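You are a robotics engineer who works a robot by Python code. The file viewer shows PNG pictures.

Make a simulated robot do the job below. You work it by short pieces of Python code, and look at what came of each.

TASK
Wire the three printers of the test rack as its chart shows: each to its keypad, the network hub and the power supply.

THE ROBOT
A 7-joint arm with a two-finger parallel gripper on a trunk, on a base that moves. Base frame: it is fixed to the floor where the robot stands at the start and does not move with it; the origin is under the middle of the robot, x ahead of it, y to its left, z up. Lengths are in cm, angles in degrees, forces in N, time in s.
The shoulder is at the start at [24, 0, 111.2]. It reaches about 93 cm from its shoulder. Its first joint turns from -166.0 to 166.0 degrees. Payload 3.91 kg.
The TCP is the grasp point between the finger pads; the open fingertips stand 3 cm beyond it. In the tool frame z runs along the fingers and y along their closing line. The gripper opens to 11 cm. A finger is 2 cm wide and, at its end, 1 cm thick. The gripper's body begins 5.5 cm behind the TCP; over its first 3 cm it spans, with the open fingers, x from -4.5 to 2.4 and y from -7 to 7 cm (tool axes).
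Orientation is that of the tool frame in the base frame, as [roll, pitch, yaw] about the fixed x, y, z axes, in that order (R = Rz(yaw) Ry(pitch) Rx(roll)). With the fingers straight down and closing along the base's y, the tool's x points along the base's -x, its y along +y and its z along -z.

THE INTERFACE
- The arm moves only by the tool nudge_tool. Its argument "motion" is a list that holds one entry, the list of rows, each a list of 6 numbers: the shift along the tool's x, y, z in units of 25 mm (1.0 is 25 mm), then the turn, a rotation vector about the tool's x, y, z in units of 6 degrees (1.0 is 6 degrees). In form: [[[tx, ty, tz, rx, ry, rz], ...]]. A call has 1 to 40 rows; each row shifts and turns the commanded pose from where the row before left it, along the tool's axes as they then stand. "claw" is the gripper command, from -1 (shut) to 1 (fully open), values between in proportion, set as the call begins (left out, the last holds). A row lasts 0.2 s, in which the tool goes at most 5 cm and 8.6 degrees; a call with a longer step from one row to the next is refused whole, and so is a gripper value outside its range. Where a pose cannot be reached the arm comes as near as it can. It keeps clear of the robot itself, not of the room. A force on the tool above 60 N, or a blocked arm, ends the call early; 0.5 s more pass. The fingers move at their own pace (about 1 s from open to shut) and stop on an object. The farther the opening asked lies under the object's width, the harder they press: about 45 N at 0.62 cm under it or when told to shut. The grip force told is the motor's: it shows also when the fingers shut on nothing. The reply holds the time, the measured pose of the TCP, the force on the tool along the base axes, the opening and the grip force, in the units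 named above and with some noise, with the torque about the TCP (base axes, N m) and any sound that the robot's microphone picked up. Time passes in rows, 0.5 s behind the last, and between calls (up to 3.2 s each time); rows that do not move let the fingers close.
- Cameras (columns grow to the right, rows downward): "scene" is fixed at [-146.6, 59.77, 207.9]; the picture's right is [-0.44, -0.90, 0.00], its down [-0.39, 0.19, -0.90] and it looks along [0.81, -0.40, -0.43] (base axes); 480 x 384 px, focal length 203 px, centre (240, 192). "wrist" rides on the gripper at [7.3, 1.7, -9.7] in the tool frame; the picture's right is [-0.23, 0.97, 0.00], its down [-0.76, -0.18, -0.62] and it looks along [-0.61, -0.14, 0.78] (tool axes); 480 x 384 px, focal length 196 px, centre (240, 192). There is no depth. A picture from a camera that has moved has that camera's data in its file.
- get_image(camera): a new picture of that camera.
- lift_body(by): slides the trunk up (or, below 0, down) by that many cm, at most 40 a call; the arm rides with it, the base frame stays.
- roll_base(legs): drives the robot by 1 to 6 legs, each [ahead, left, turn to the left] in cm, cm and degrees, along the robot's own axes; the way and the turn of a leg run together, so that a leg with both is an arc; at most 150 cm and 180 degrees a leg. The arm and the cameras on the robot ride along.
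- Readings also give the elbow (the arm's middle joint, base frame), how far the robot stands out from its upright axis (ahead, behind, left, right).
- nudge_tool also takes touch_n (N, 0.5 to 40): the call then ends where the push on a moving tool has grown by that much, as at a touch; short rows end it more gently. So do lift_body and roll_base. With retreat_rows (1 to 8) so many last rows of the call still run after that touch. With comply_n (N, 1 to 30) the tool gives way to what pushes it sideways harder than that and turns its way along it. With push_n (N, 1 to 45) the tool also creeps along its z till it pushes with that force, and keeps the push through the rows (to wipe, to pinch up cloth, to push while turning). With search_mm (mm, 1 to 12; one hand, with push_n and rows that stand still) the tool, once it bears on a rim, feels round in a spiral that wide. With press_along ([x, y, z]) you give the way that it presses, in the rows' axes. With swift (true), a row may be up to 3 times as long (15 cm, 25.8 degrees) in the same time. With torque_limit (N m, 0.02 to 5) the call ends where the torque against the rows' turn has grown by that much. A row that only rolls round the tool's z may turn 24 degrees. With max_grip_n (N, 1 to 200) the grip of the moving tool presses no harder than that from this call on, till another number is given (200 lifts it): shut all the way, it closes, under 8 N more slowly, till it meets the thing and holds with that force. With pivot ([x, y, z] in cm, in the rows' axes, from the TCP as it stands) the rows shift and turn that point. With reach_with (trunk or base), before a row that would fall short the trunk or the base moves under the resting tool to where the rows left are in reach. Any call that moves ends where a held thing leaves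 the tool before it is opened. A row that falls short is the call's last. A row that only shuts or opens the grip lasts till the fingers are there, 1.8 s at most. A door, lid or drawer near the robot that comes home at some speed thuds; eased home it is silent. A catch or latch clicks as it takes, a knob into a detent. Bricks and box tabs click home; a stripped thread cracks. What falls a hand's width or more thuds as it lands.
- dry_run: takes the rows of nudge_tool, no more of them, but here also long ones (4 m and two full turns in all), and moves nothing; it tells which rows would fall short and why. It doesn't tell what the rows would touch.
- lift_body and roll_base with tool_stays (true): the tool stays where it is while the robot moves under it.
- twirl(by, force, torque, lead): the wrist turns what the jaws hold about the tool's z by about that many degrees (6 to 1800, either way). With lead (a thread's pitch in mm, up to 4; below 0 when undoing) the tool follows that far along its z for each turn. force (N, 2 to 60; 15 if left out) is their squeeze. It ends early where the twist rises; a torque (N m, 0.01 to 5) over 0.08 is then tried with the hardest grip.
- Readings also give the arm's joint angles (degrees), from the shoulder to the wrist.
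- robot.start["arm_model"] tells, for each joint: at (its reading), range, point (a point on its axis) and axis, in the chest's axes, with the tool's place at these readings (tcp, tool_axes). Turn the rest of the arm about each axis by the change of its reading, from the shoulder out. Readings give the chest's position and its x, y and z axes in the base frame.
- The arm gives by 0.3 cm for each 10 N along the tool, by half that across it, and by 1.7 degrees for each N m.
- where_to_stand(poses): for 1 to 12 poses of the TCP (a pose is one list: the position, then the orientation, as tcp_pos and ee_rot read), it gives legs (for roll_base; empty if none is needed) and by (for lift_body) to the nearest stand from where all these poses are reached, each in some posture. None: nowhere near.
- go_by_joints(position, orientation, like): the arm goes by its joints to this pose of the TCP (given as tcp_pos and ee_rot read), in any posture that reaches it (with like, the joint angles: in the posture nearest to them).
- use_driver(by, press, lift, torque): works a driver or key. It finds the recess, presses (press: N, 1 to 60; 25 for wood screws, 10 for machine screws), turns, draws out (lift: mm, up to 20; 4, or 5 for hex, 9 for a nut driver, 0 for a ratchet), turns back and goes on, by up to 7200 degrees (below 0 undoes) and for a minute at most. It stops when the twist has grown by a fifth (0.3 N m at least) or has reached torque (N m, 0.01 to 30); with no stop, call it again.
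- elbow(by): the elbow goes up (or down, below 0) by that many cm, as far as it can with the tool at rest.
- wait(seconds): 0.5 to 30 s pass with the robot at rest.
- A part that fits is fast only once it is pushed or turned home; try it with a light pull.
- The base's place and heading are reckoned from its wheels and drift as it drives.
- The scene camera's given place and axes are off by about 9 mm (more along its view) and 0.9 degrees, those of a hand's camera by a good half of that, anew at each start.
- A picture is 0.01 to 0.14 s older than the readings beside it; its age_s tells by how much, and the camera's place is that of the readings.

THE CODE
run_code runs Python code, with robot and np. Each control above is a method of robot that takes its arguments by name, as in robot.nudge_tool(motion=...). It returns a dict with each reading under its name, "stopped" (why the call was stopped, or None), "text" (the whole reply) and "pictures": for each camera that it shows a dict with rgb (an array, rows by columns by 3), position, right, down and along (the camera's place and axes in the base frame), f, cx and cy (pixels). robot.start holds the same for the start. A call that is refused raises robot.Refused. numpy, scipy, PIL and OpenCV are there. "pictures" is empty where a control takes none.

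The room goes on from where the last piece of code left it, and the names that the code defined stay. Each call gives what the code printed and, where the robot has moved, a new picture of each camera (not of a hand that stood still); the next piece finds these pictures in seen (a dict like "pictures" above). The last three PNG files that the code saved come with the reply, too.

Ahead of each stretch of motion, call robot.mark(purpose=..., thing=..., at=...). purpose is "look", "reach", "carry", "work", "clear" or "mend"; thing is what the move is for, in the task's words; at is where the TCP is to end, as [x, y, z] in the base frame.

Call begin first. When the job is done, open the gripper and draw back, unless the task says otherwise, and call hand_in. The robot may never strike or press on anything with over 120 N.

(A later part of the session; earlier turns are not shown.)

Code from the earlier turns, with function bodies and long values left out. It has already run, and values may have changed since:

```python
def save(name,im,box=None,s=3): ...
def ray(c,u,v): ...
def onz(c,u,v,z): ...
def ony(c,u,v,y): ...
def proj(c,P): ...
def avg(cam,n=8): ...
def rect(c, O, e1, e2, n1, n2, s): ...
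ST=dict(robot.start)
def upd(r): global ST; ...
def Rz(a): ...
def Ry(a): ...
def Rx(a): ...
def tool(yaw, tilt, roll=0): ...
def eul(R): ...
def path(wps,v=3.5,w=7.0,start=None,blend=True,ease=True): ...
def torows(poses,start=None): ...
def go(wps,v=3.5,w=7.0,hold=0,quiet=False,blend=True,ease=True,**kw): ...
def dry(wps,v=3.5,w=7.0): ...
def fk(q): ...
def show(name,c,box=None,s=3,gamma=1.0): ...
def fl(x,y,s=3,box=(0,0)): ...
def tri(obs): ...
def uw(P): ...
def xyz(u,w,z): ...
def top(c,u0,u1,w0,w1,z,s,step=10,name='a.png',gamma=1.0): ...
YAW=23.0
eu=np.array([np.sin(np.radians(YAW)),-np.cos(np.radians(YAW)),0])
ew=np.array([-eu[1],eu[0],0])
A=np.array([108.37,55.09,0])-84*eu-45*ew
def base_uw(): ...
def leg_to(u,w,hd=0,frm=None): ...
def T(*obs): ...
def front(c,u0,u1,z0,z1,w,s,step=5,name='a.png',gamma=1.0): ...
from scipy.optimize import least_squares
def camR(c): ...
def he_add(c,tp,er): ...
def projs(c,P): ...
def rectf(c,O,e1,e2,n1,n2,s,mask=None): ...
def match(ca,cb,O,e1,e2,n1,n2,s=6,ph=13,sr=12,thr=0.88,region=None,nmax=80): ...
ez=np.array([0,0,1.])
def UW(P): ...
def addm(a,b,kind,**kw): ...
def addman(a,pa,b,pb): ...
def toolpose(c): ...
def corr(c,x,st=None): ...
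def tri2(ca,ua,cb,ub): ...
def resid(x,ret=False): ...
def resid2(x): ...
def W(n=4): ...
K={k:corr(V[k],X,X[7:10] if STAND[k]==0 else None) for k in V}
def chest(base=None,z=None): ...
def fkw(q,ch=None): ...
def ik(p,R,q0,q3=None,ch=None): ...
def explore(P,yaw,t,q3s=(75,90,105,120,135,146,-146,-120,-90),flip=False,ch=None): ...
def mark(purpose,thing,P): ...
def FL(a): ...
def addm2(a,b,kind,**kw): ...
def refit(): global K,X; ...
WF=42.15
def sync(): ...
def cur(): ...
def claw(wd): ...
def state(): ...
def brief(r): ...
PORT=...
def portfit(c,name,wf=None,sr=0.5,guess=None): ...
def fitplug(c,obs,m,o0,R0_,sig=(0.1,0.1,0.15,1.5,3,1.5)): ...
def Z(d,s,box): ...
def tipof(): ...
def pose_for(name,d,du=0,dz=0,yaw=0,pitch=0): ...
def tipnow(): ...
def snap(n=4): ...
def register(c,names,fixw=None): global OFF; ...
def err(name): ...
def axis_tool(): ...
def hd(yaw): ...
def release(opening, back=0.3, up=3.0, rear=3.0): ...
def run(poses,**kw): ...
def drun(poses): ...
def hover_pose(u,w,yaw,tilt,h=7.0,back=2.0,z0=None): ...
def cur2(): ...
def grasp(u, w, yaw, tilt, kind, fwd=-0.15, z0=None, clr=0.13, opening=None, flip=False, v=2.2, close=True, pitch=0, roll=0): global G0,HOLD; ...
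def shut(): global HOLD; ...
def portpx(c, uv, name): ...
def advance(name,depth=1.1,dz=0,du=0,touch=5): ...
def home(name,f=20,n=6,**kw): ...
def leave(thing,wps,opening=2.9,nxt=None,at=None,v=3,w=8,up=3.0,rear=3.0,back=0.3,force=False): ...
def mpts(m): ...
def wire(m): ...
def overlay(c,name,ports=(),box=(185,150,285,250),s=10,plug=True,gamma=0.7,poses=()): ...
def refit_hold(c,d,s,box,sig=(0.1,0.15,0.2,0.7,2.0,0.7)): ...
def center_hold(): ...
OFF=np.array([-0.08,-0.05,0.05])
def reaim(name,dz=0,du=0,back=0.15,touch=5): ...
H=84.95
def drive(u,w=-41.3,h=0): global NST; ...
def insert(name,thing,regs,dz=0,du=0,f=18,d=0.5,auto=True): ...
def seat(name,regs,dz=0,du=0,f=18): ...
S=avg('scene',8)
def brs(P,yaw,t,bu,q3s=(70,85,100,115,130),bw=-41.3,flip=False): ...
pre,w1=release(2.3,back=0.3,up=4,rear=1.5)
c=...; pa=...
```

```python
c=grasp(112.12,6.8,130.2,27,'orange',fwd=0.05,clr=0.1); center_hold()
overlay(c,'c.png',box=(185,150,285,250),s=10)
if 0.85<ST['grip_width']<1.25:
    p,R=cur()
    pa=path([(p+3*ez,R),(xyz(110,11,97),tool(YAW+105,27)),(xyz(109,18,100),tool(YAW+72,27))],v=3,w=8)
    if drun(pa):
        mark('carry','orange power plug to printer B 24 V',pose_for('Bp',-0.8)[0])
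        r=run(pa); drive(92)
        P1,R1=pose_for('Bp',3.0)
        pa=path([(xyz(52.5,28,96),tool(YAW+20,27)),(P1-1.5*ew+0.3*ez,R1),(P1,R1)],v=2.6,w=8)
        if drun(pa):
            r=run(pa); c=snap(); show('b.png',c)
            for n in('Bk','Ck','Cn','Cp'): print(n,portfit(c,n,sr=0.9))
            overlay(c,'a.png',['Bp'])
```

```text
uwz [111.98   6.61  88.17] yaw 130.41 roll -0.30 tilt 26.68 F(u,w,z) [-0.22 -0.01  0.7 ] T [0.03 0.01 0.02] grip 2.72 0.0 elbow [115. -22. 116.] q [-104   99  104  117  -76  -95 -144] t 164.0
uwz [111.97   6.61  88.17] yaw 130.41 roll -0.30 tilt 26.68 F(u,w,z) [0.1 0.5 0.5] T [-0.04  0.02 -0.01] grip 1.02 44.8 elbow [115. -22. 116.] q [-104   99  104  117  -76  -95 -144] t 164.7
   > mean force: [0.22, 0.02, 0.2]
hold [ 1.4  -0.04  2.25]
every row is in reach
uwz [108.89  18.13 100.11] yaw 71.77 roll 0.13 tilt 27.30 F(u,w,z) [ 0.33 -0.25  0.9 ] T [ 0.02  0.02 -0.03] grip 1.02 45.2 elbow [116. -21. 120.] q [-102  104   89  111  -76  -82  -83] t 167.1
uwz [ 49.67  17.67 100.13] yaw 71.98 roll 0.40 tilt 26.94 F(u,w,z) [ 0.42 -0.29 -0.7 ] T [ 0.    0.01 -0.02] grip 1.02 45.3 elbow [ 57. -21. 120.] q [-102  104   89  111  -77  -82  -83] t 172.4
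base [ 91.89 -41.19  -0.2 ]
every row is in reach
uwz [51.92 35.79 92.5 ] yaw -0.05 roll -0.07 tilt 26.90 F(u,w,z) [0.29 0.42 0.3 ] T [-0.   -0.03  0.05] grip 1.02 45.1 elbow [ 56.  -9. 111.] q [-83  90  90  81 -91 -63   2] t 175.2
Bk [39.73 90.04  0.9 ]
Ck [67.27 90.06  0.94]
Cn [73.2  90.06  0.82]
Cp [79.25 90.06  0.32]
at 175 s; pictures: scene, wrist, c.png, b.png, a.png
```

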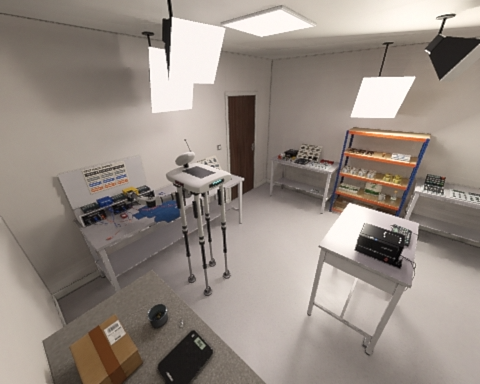

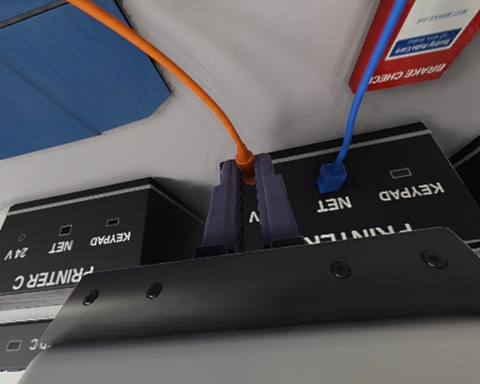

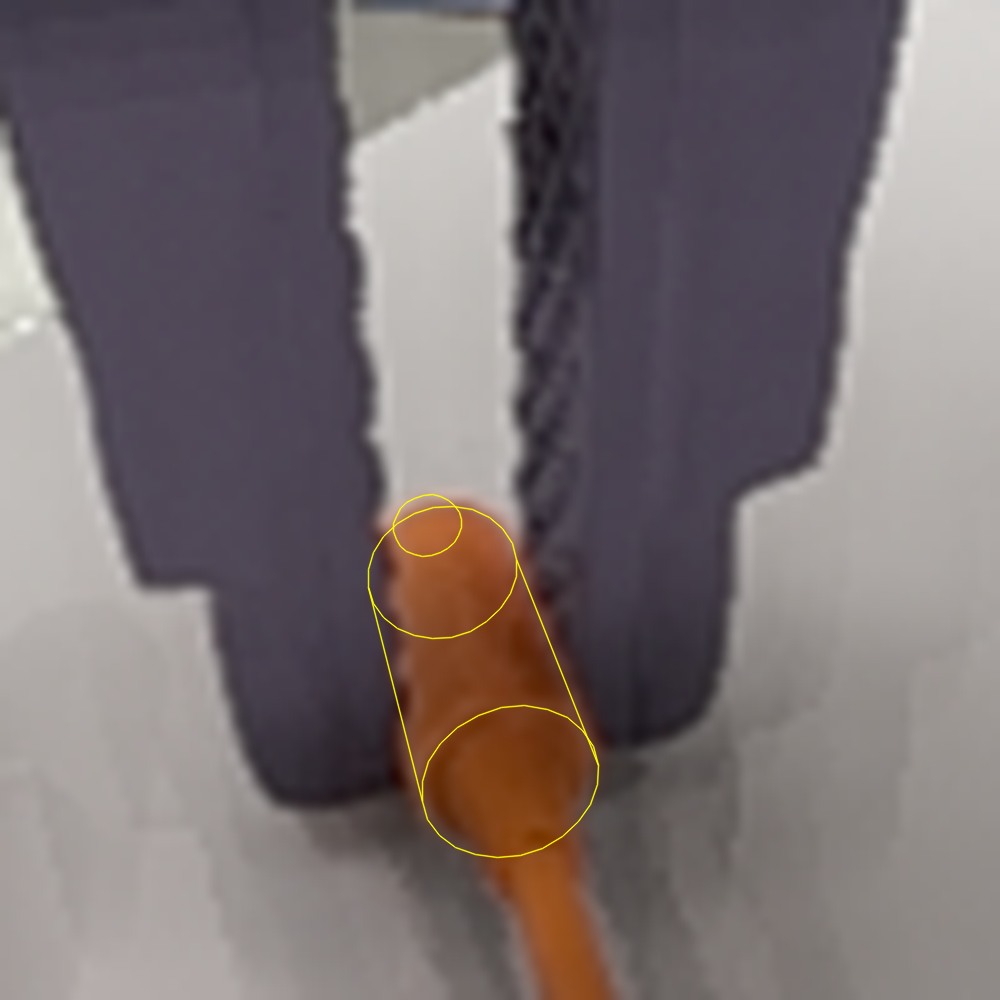

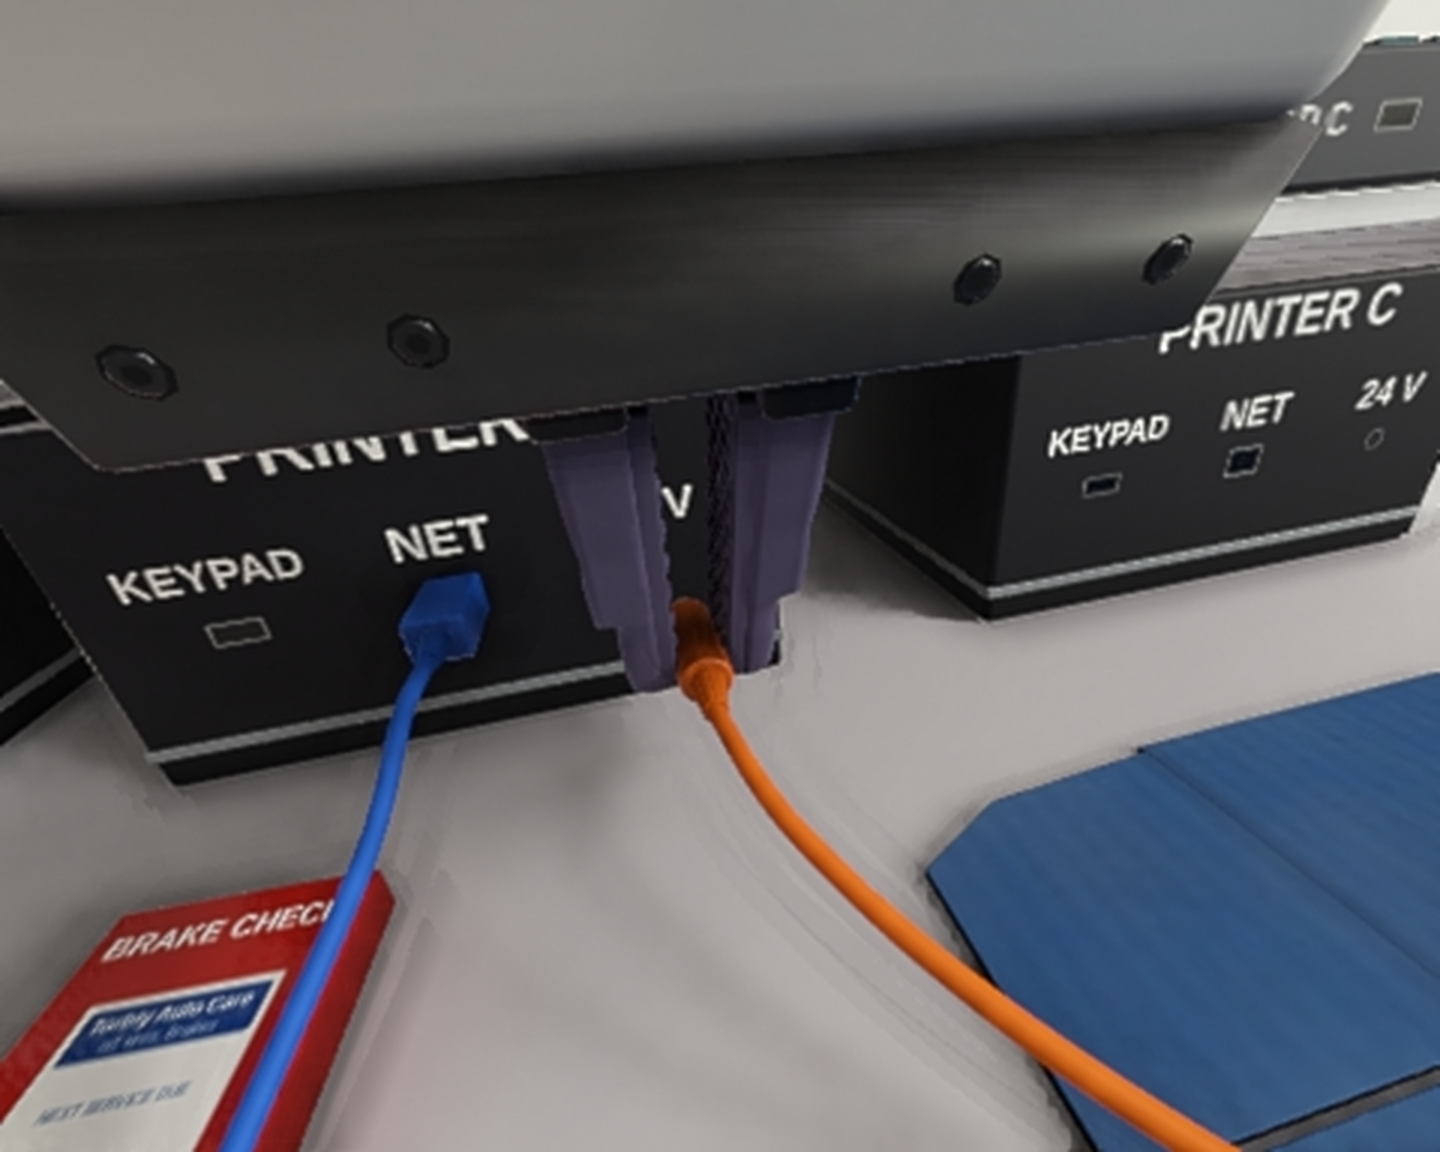

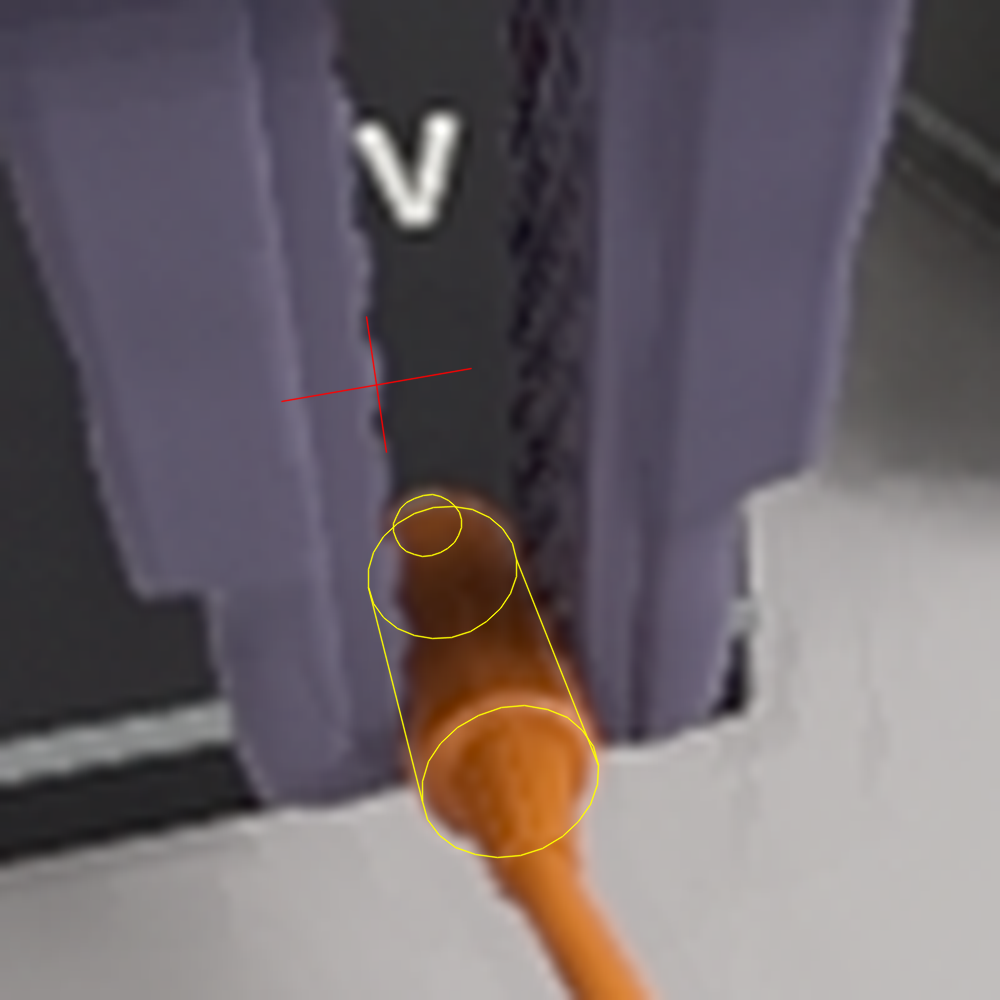

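```python
def reanchor(c,names,u0,sr=0.9,thr=0.75):
    global A,eu,ew,YAW,OFF
    for it in range(2):
        obs=[]
        for n in names:
            f=portfit(c,n,wf=WF+OFF[1],sr=sr if it==0 else 0.4,guess=(PORT[n][0]+OFF[0],PORT[n][1]+OFF[2]))
            if f[2]>thr: obs.append((n,proj(c,xyz(f[0],WF+OFF[1],f[1]))))
        def P(n,x): 
            du=PORT[n][0]-u0; a=np.radians(x[3]); return xyz(u0+x[0]+du*np.cos(a),WF+x[1]+du*np.sin(a),PORT[n][1]+x[2])
        f=lambda x: np.r_[np.concatenate([(proj(c,P(n,x))-uv)/0.25 for n,uv in obs]),x/np.array([2,1,0.3,0.6])]
        s=least_squares(f,np.zeros(4)); x=s.x; print('anchor',x,'sd',np.sqrt(np.diag(np.linalg.inv(s.jac.T@s.jac))),(s.fun[:-4]*.25).round(1),[n for n,_ in obs])
        Q=xyz(u0+x[0],WF+x[1],0); YAW+=x[3]
        eu=np.array([np.sin(np.radians(YAW)),-np.cos(np.radians(YAW)),0]); ew=np.array([-eu[1],eu[0],0]); A=Q-u0*eu-WF*ew; OFF=np.array([0,0,x[2]])
OFF=np.array([-0.55,0.3,0.05])
reanchor(c,['Bk','Ck','Cn','Cp','KC'],52); print(YAW,base_uw())
refit_hold(c,dict(TR=(495,693),RL=(413,780),RR=(594,748),TF=(432,494)),10,(185,150),sig=(0.1,0.05,0.15,0.7,1.5,0.5)); print(err('Bp'))
overlay(c,'a.png',['Bp'])
```

```text
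anchor [-0.53  0.28  0.03  0.16] sd [0.02 0.02 0.01 0.08] [-0.3 -0.4  0.2 -0.2  0.1 -0.2  0.1 -0.1  0.   0.7] ['Bk', 'Ck', 'Cn', 'Cp', 'KC']
anchor [-0.   -0.    0.03 -0.  ] sd [0.02 0.02 0.01 0.08] [-0.3 -0.4  0.2 -0.2  0.1 -0.2  0.1 -0.   0.   0.7] ['Bk', 'Ck', 'Cn', 'Cp', 'KC']
23.161495597969925 [ 92.2  -41.59  -0.36]
fit d(f,l,v,roll,pitch-down,yaw) [ 0.04  0.01  0.1   0.11  0.18 -0.15] res px [-0.1  0.3 -0.3 -0.4  0.1 -0.   0.2  0.1]
hold [ 1.31 -0.03  2.18] tilt for level plug 26.9 side -0.2
[ 0.38 -3.23  0.07]
at 175 s; pictures: a.png
```

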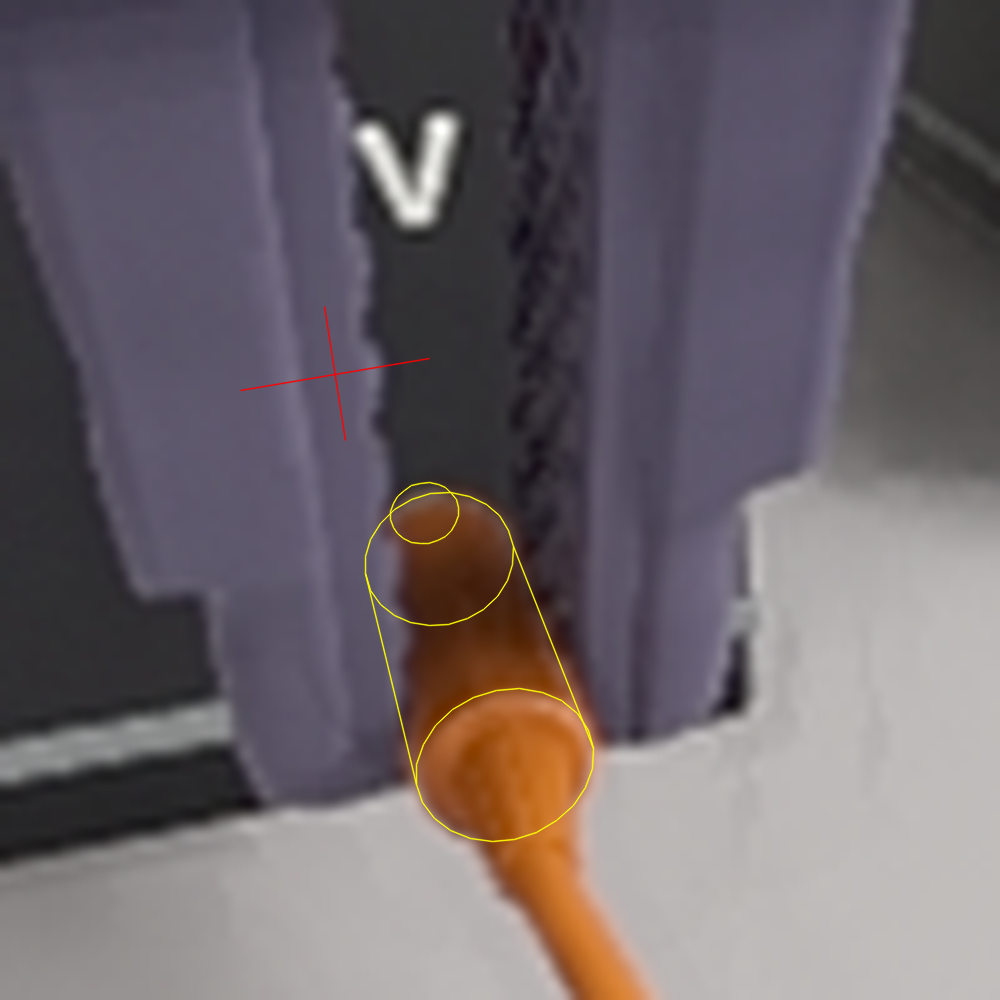

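```python
c=insert('Bp','orange power plug into printer B 24 V',['Bk','Ck','Cn'],dz=0.02)
S=avg('scene',8); top(S,40,150,-8,44,H+0.5,12,step=5,name='c.png');
```

```text
OFF [ 0.04 -0.13  0.04] res px [-0.1 -0.1  0.   0.1  0.   0.1] ['Bk', 'Ck', 'Cn']
near [-0.1  -0.44 -0.03]
uwz [52.11 38.92 92.61] yaw 0.27 roll -0.05 tilt 26.89 F(u,w,z) [-1.58  0.89  0.  ] T [-0.02  0.05  0.09] grip 1.02 45.1 elbow [ 58.  -6. 111.] q [-77  89  90  73 -91 -64   4] t 178.2
stopped in row 5: the force on the tool  []
OFF [ 0.03 -0.16  0.14] res px [-0.  -0.2  0.1  0.1  0.   0.2] ['Bk', 'Ck', 'Cn']
touch [0.   0.34 0.06]
uwz [52.09 39.6  92.63] yaw 0.10 roll -0.41 tilt 25.81 F(u,w,z) [  3.53 -17.17  -0.4 ] T [-0.38 -0.05 -0.06] grip 1.02 45.1 elbow [ 58.  -5. 111.] q [-75  89  89  70 -92 -65   5] t 179.8
   > mean force: [-8.89, -5.34, 0.11]
   > heard: snap
err [0.01 0.97 0.01]
OFF [ 0.09 -0.09  0.13] res px [ 0.  -0.  -0.2  0.   0.2 -0. ] ['Bk', 'Ck', 'Cn']
home [-0.05  0.9   0.02]
at 180 s; pictures: scene, wrist, b.png, a.png, c.png
```

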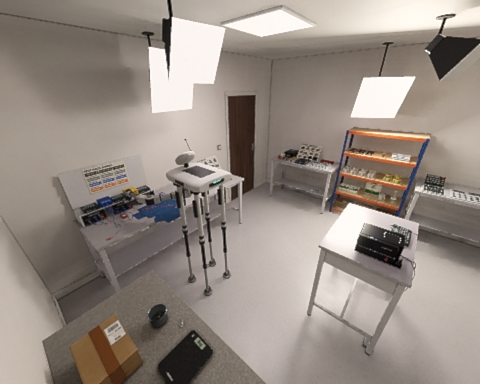

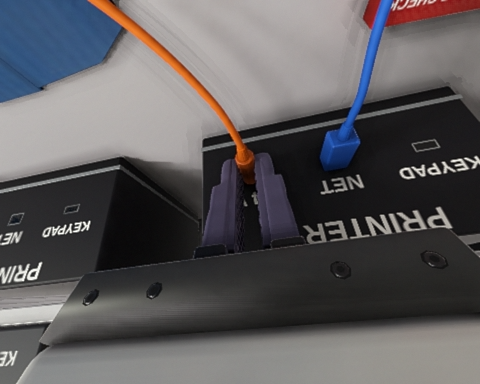

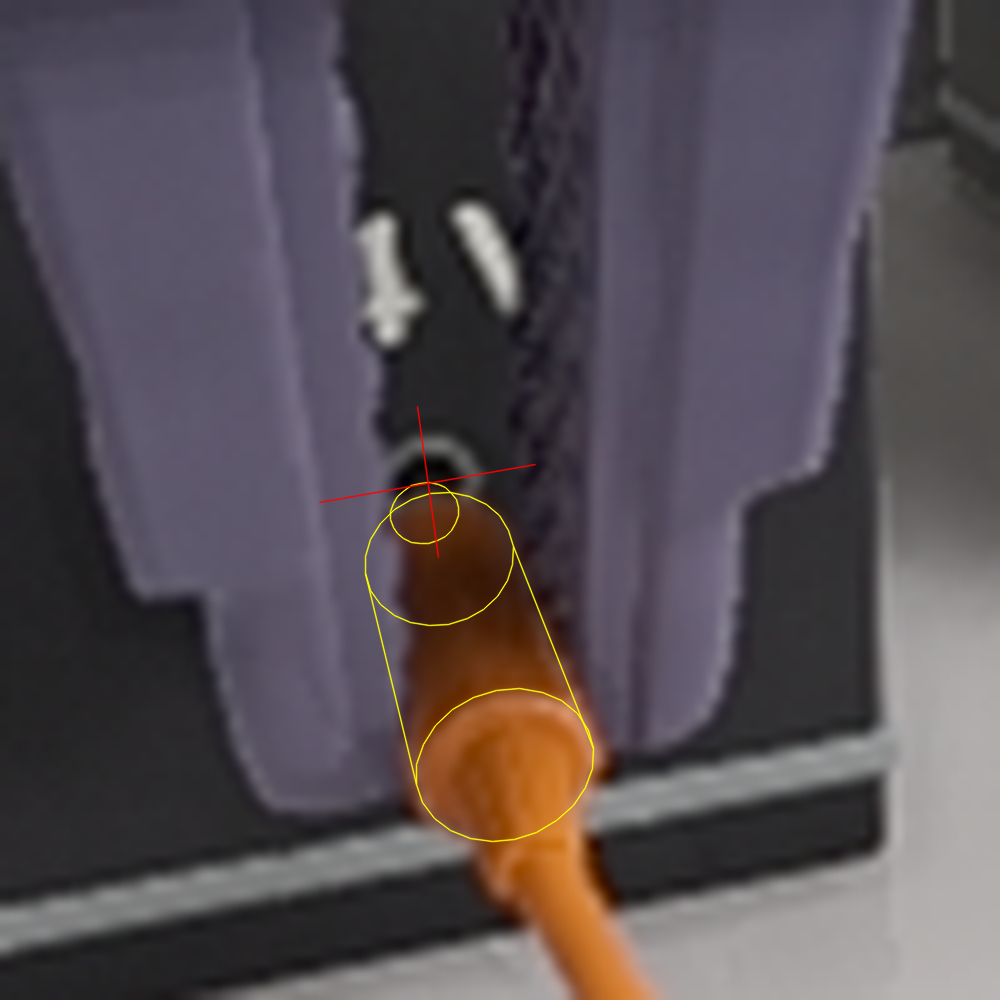

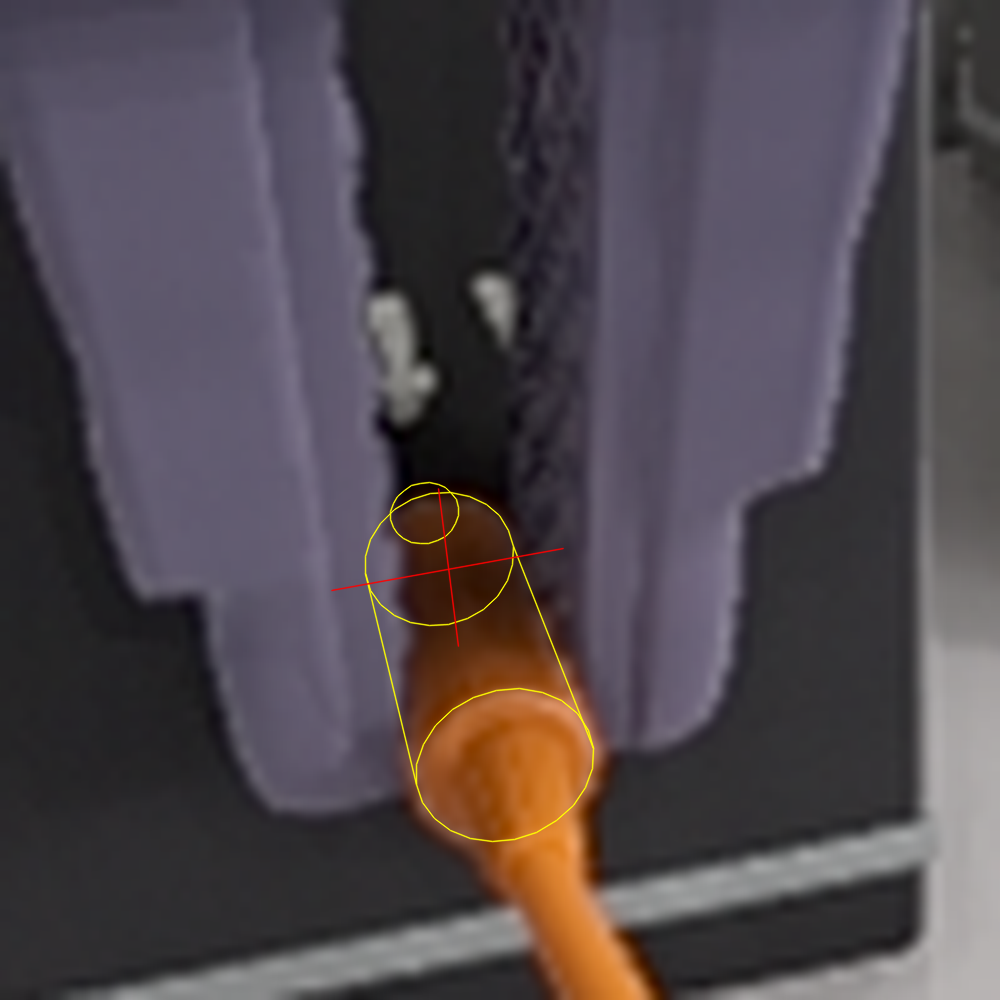

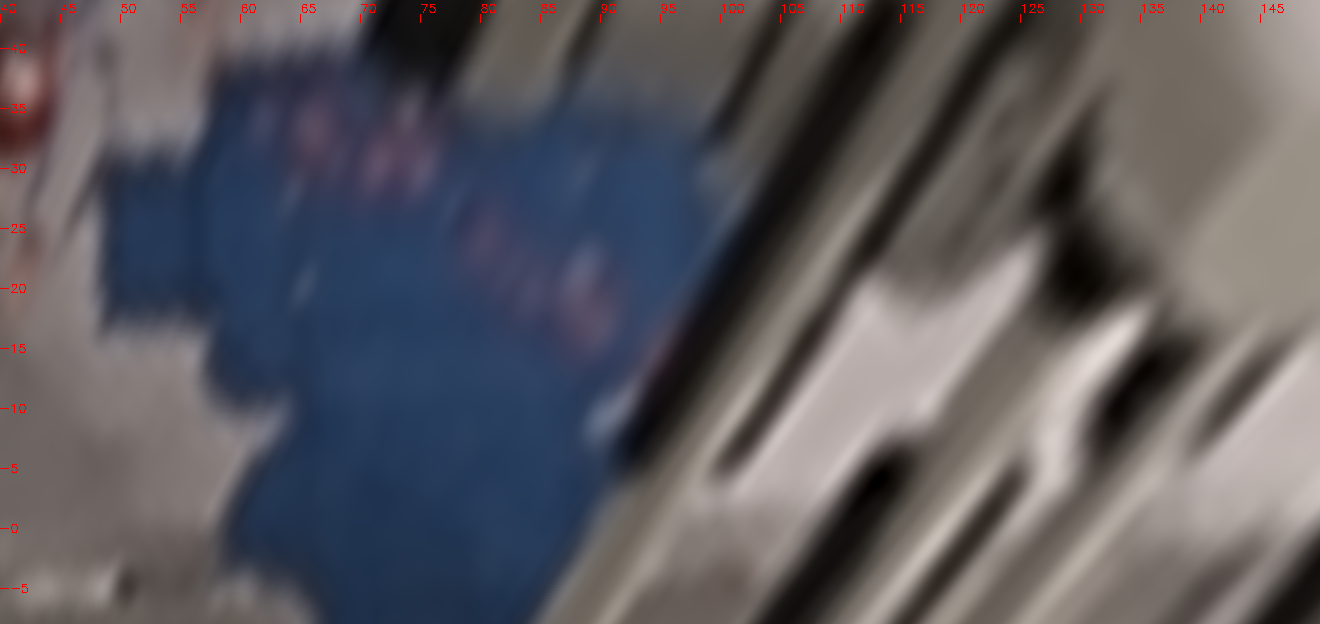

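```python
top(K[2],130,175,5,62,H+0.9,18,step=2,name='a.png')
for t in(30,45,60):
    print('tilt',t); brs((152,22,128),58,t,160,q3s=(45,60,75,90))
print('pick'); brs((152.5,31,88.2),65,30,160)
```

```text
tilt 30
tilt 45
tilt 60
pick
    160 [ -55.   94.  100.  116.  -65.  -97. -127.] elbow [133.   6. 113.]
    160 [ -48.  114.  115.  116.  -78.  -77. -133.] elbow [137.   8. 124.]
at 180 s; pictures: a.png
```

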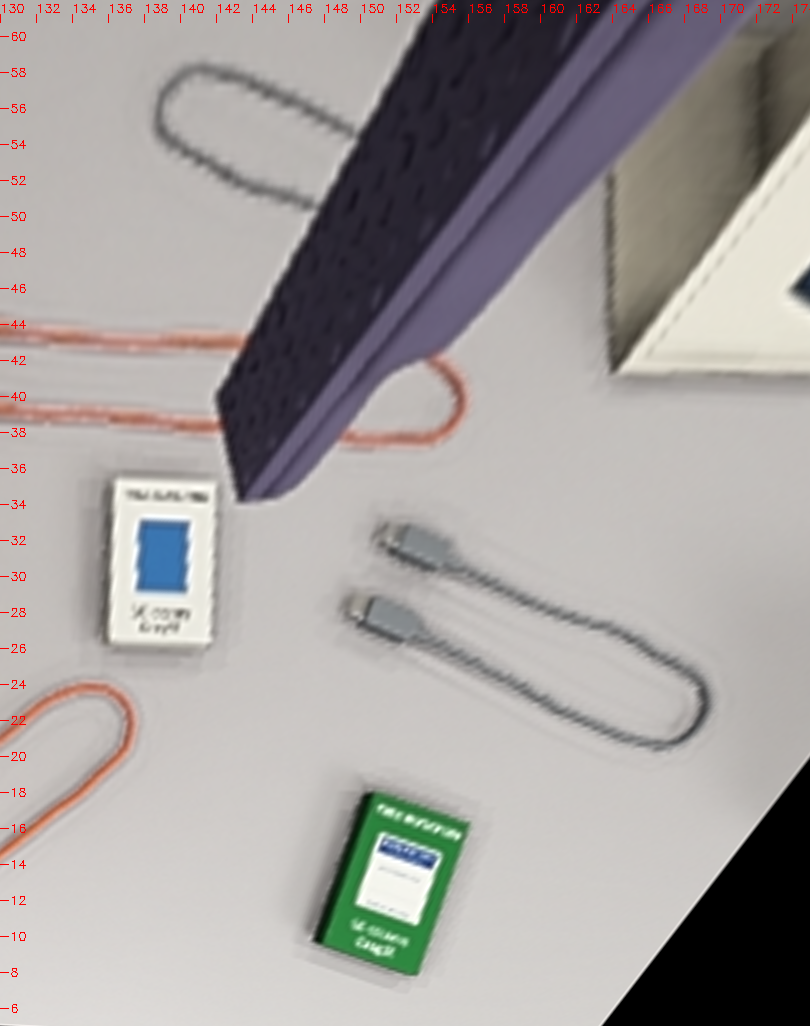

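```python
for rel,yaw,t in[(-30,58,45),(-30,58,60),(-30,30,45),(-20,30,50),(-10,0,45),(-20,0,45),(-30,0,30),(-35,45,35)]:
    print(rel,yaw,t); brs((180+rel,22,127),yaw,t,180,q3s=(45,60,75))
print('pick'); brs((154.5,31,88.2),68,30,180)
```

```text
-30 58 45
    180 [-98. 121.  60. 110. -85. -95. -76.] elbow [150. -18. 131.]
-30 58 60
    180 [-99. 119.  60. 120. -70. -93. -82.] elbow [149. -19. 130.]
-30 30 45
    180 [ -92.   98.   45.  111.  -79. -100.  -46.] elbow [145. -16. 119.]
    180 [-112.  124.   60.  111. -102.  -67.  -46.] elbow [152. -25. 133.]
-20 30 50
    180 [-89. 104.  45. 123. -80. -99. -63.] elbow [146. -14. 122.]
-10 0 45
    180 [ -94.  112.   45.  123. -104.  -78.  -45.] elbow [147. -17. 127.]
-20 0 45
    180 [ -96.  102.   45.  116. -100.  -84.  -30.] elbow [145. -18. 121.]
-30 0 30
    180 [ -89.  100.   45.   96.  -99. -104.  -14.] elbow [145. -14. 120.]
    180 [-102.  116.   60.   96. -118.  -84.   -7.] elbow [149. -21. 129.]
-35 45 35
    180 [ -85.   99.   45.   99.  -74. -114.  -50.] elbow [145. -11. 119.]
    180 [-99. 116.  60.  99. -93. -92. -52.] elbow [148. -19. 128.]
pick
    180 [ -70.   55.   70.  110.  -26. -115.  -78.] elbow [153.  -4.  91.]
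    180 [ -75.   72.   85.  110.  -44. -104.  -94.] elbow [148.  -5. 100.]
    180 [ -74.   94.  100.  110.  -61.  -87. -107.] elbow [146.  -4. 113.]
    180 [ -68.  112.  115.  110.  -73.  -70. -114.] elbow [150.  -1. 123.]
at 180 s; pictures: none, as the robot has not moved
```

```python
print('hang'); brs((160,20,127),5,48,160,q3s=(35,45,60))
pre,w1=release(2.9)
pa=path([w1,(xyz(60,27,104),tool(YAW+10,27)),(xyz(86,26,104),tool(YAW+40,27))],v=3.5,w=8,start=pre[-1])
if drun(pre+pa):
    mark('clear','orange power plug at printer B',w1[0]); r=run(pre+pa[:2],claw=claw(2.9))
    mark('reach','grey keypad cable for printer B',xyz(154.5,31.3,88.2)); r=run(pa[2:])
    c=snap(); show('c.png',c)
    drive(162)
    Ph,Rh=hover_pose(154.6,31.2,68,30,h=7,back=2)
    pa=path([(Ph,Rh)],v=3,w=8)
    if drun(pa):
        r=run(pa); c=snap(); show('a.png',c); top(c,146,162,22,38,H+0.9,65,step=1,name='b.png')
```

```text
hang
    160 [ -58.  100.   35.  130.  -85. -114.  -70.] elbow [132.   3. 120.]
every row is in reach
uwz [52.91 36.34 96.02] yaw 0.82 roll -0.02 tilt 27.07 F(u,w,z) [ 0.01  0.54 -0.5 ] T [ 0.02  0.   -0.02] grip 2.91 0.1 elbow [ 57.  -9. 112.] q [-82  91  87  81 -91 -66   0] t 181.4
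uwz [ 85.89  25.96 104.25] yaw 39.99 roll 0.08 tilt 26.82 F(u,w,z) [ 0.5 -0.1  0.5] T [-0.01  0.01  0.  ] grip 2.91 0.1 elbow [ 62.  -1. 123.] q [ -68  109   80  127  -85  -92 -101] t 184.4
uwz [154.84  26.23 104.18] yaw 40.23 roll 0.10 tilt 26.75 F(u,w,z) [ 0.41 -0.07  0.8 ] T [0.   0.   0.01] grip 2.91 0.0 elbow [131.  -2. 124.] q [ -68  109   80  127  -85  -92 -101] t 190.1
base [160.82 -41.43  -0.06]
every row is in reach
uwz [156.39  30.52  95.12] yaw 68.23 roll 0.09 tilt 29.98 F(u,w,z) [-0.24  0.21  0.1 ] T [ 0.02 -0.01  0.03] grip 2.91 0.1 elbow [136.   7. 120.] q [ -51  105   97  115  -78  -98 -132] t 191.5
at 192 s; pictures: scene, wrist, c.png, a.png, b.png
```

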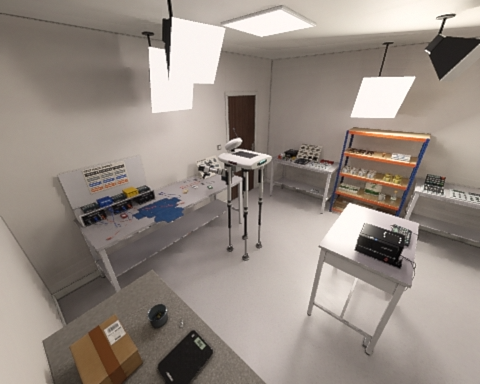

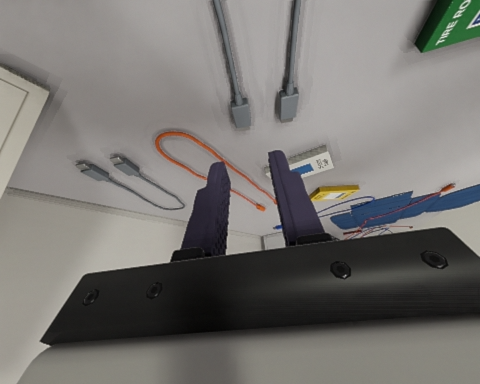

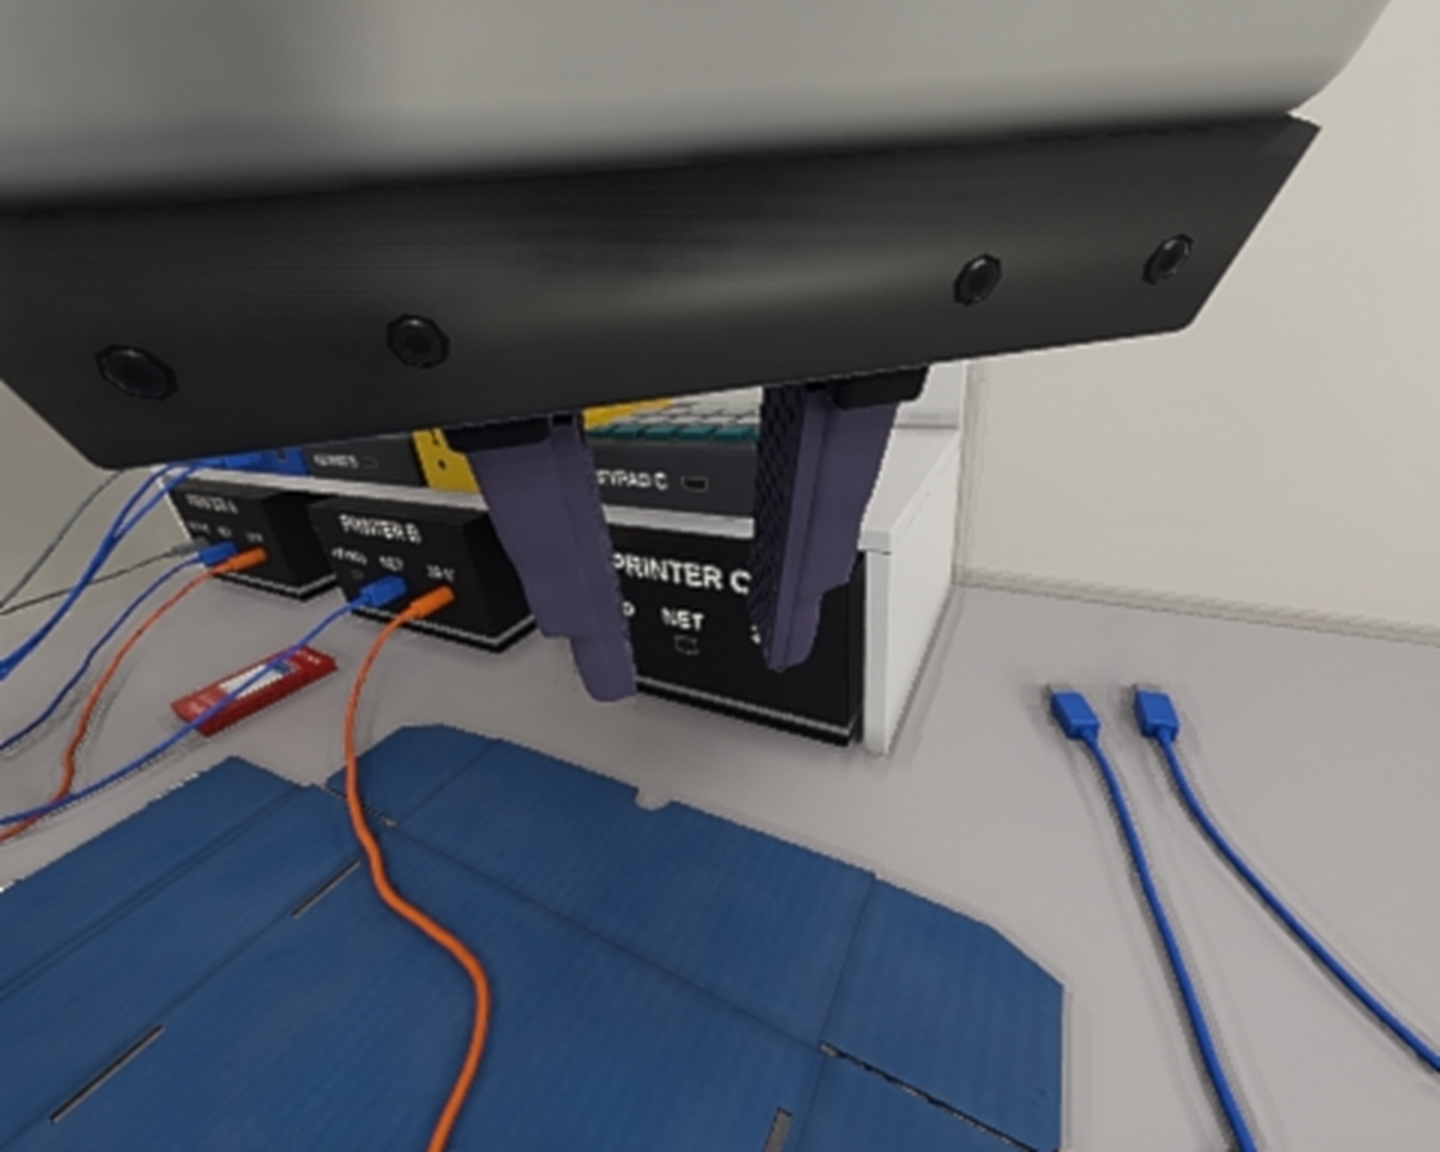

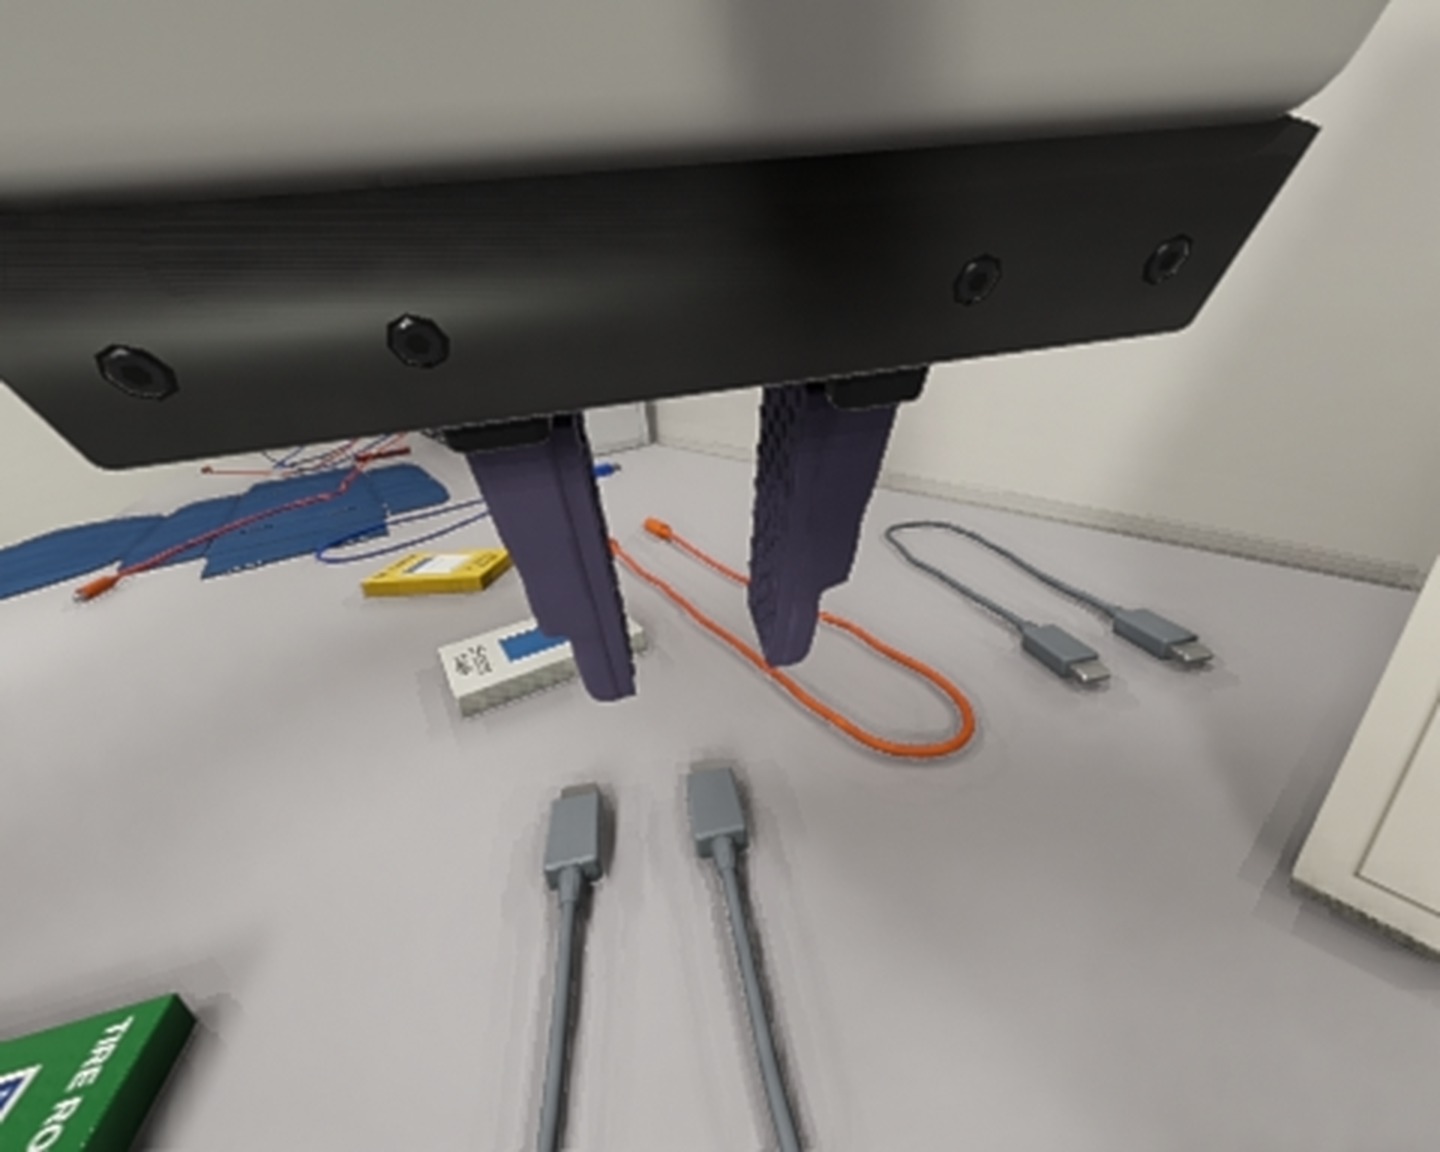

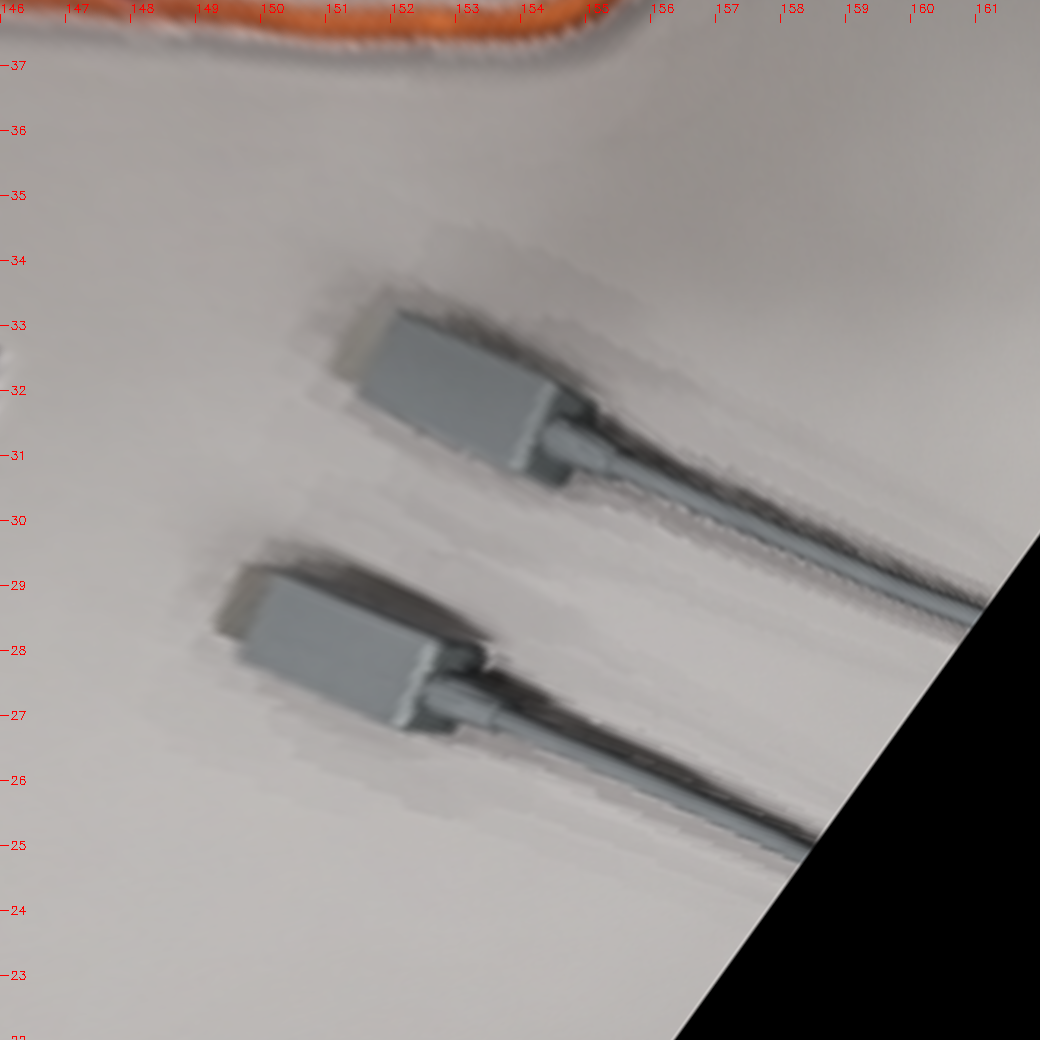

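```python
top(K[c['id']-1],40,105,5,45,H+0.5,20,step=5,name='a.png')
c=grasp(154.25,31.42,64.5,30,'grey',fwd=-0.1,clr=0.15); center_hold()
overlay(c,'c.png',box=(185,150,285,250),s=10)
p,R=cur()
for end in [(xyz(152,20,127),tool(YAW+5,50)),(xyz(148,19,127),tool(YAW+15,52))]:
    pa=path([(p+3*ez,R),(xyz(155,31,103),tool(YAW+45,36)),(xyz(154,31,120),tool(YAW+15,46)),(xyz(153,28,127),tool(YAW+8,50)),end],v=3,w=8)
    print(len(pa)); drun(pa)
```

```text
uwz [154.4   31.14  87.99] yaw 64.16 roll 0.24 tilt 30.05 F(u,w,z) [-0.74 -0.45  1.9 ] T [0.02 0.02 0.02] grip 2.89 0.1 elbow [135.   7. 116.] q [ -52  100  105  115  -69  -91 -129] t 192.9
uwz [154.42  31.14  88.01] yaw 64.15 roll 0.18 tilt 30.09 F(u,w,z) [-0.33 -0.51  0.7 ] T [ 0.    0.01 -0.02] grip 1.47 45.3 elbow [135.   7. 116.] q [ -52  100  105  115  -69  -91 -129] t 193.7
   > mean force: [-0.17, 0.02, 1.23]
hold [ 1.07 -0.18  2.4 ]
17
every row is in reach
18
every row is in reach
at 194 s; pictures: scene, wrist, a.png, c.png
```

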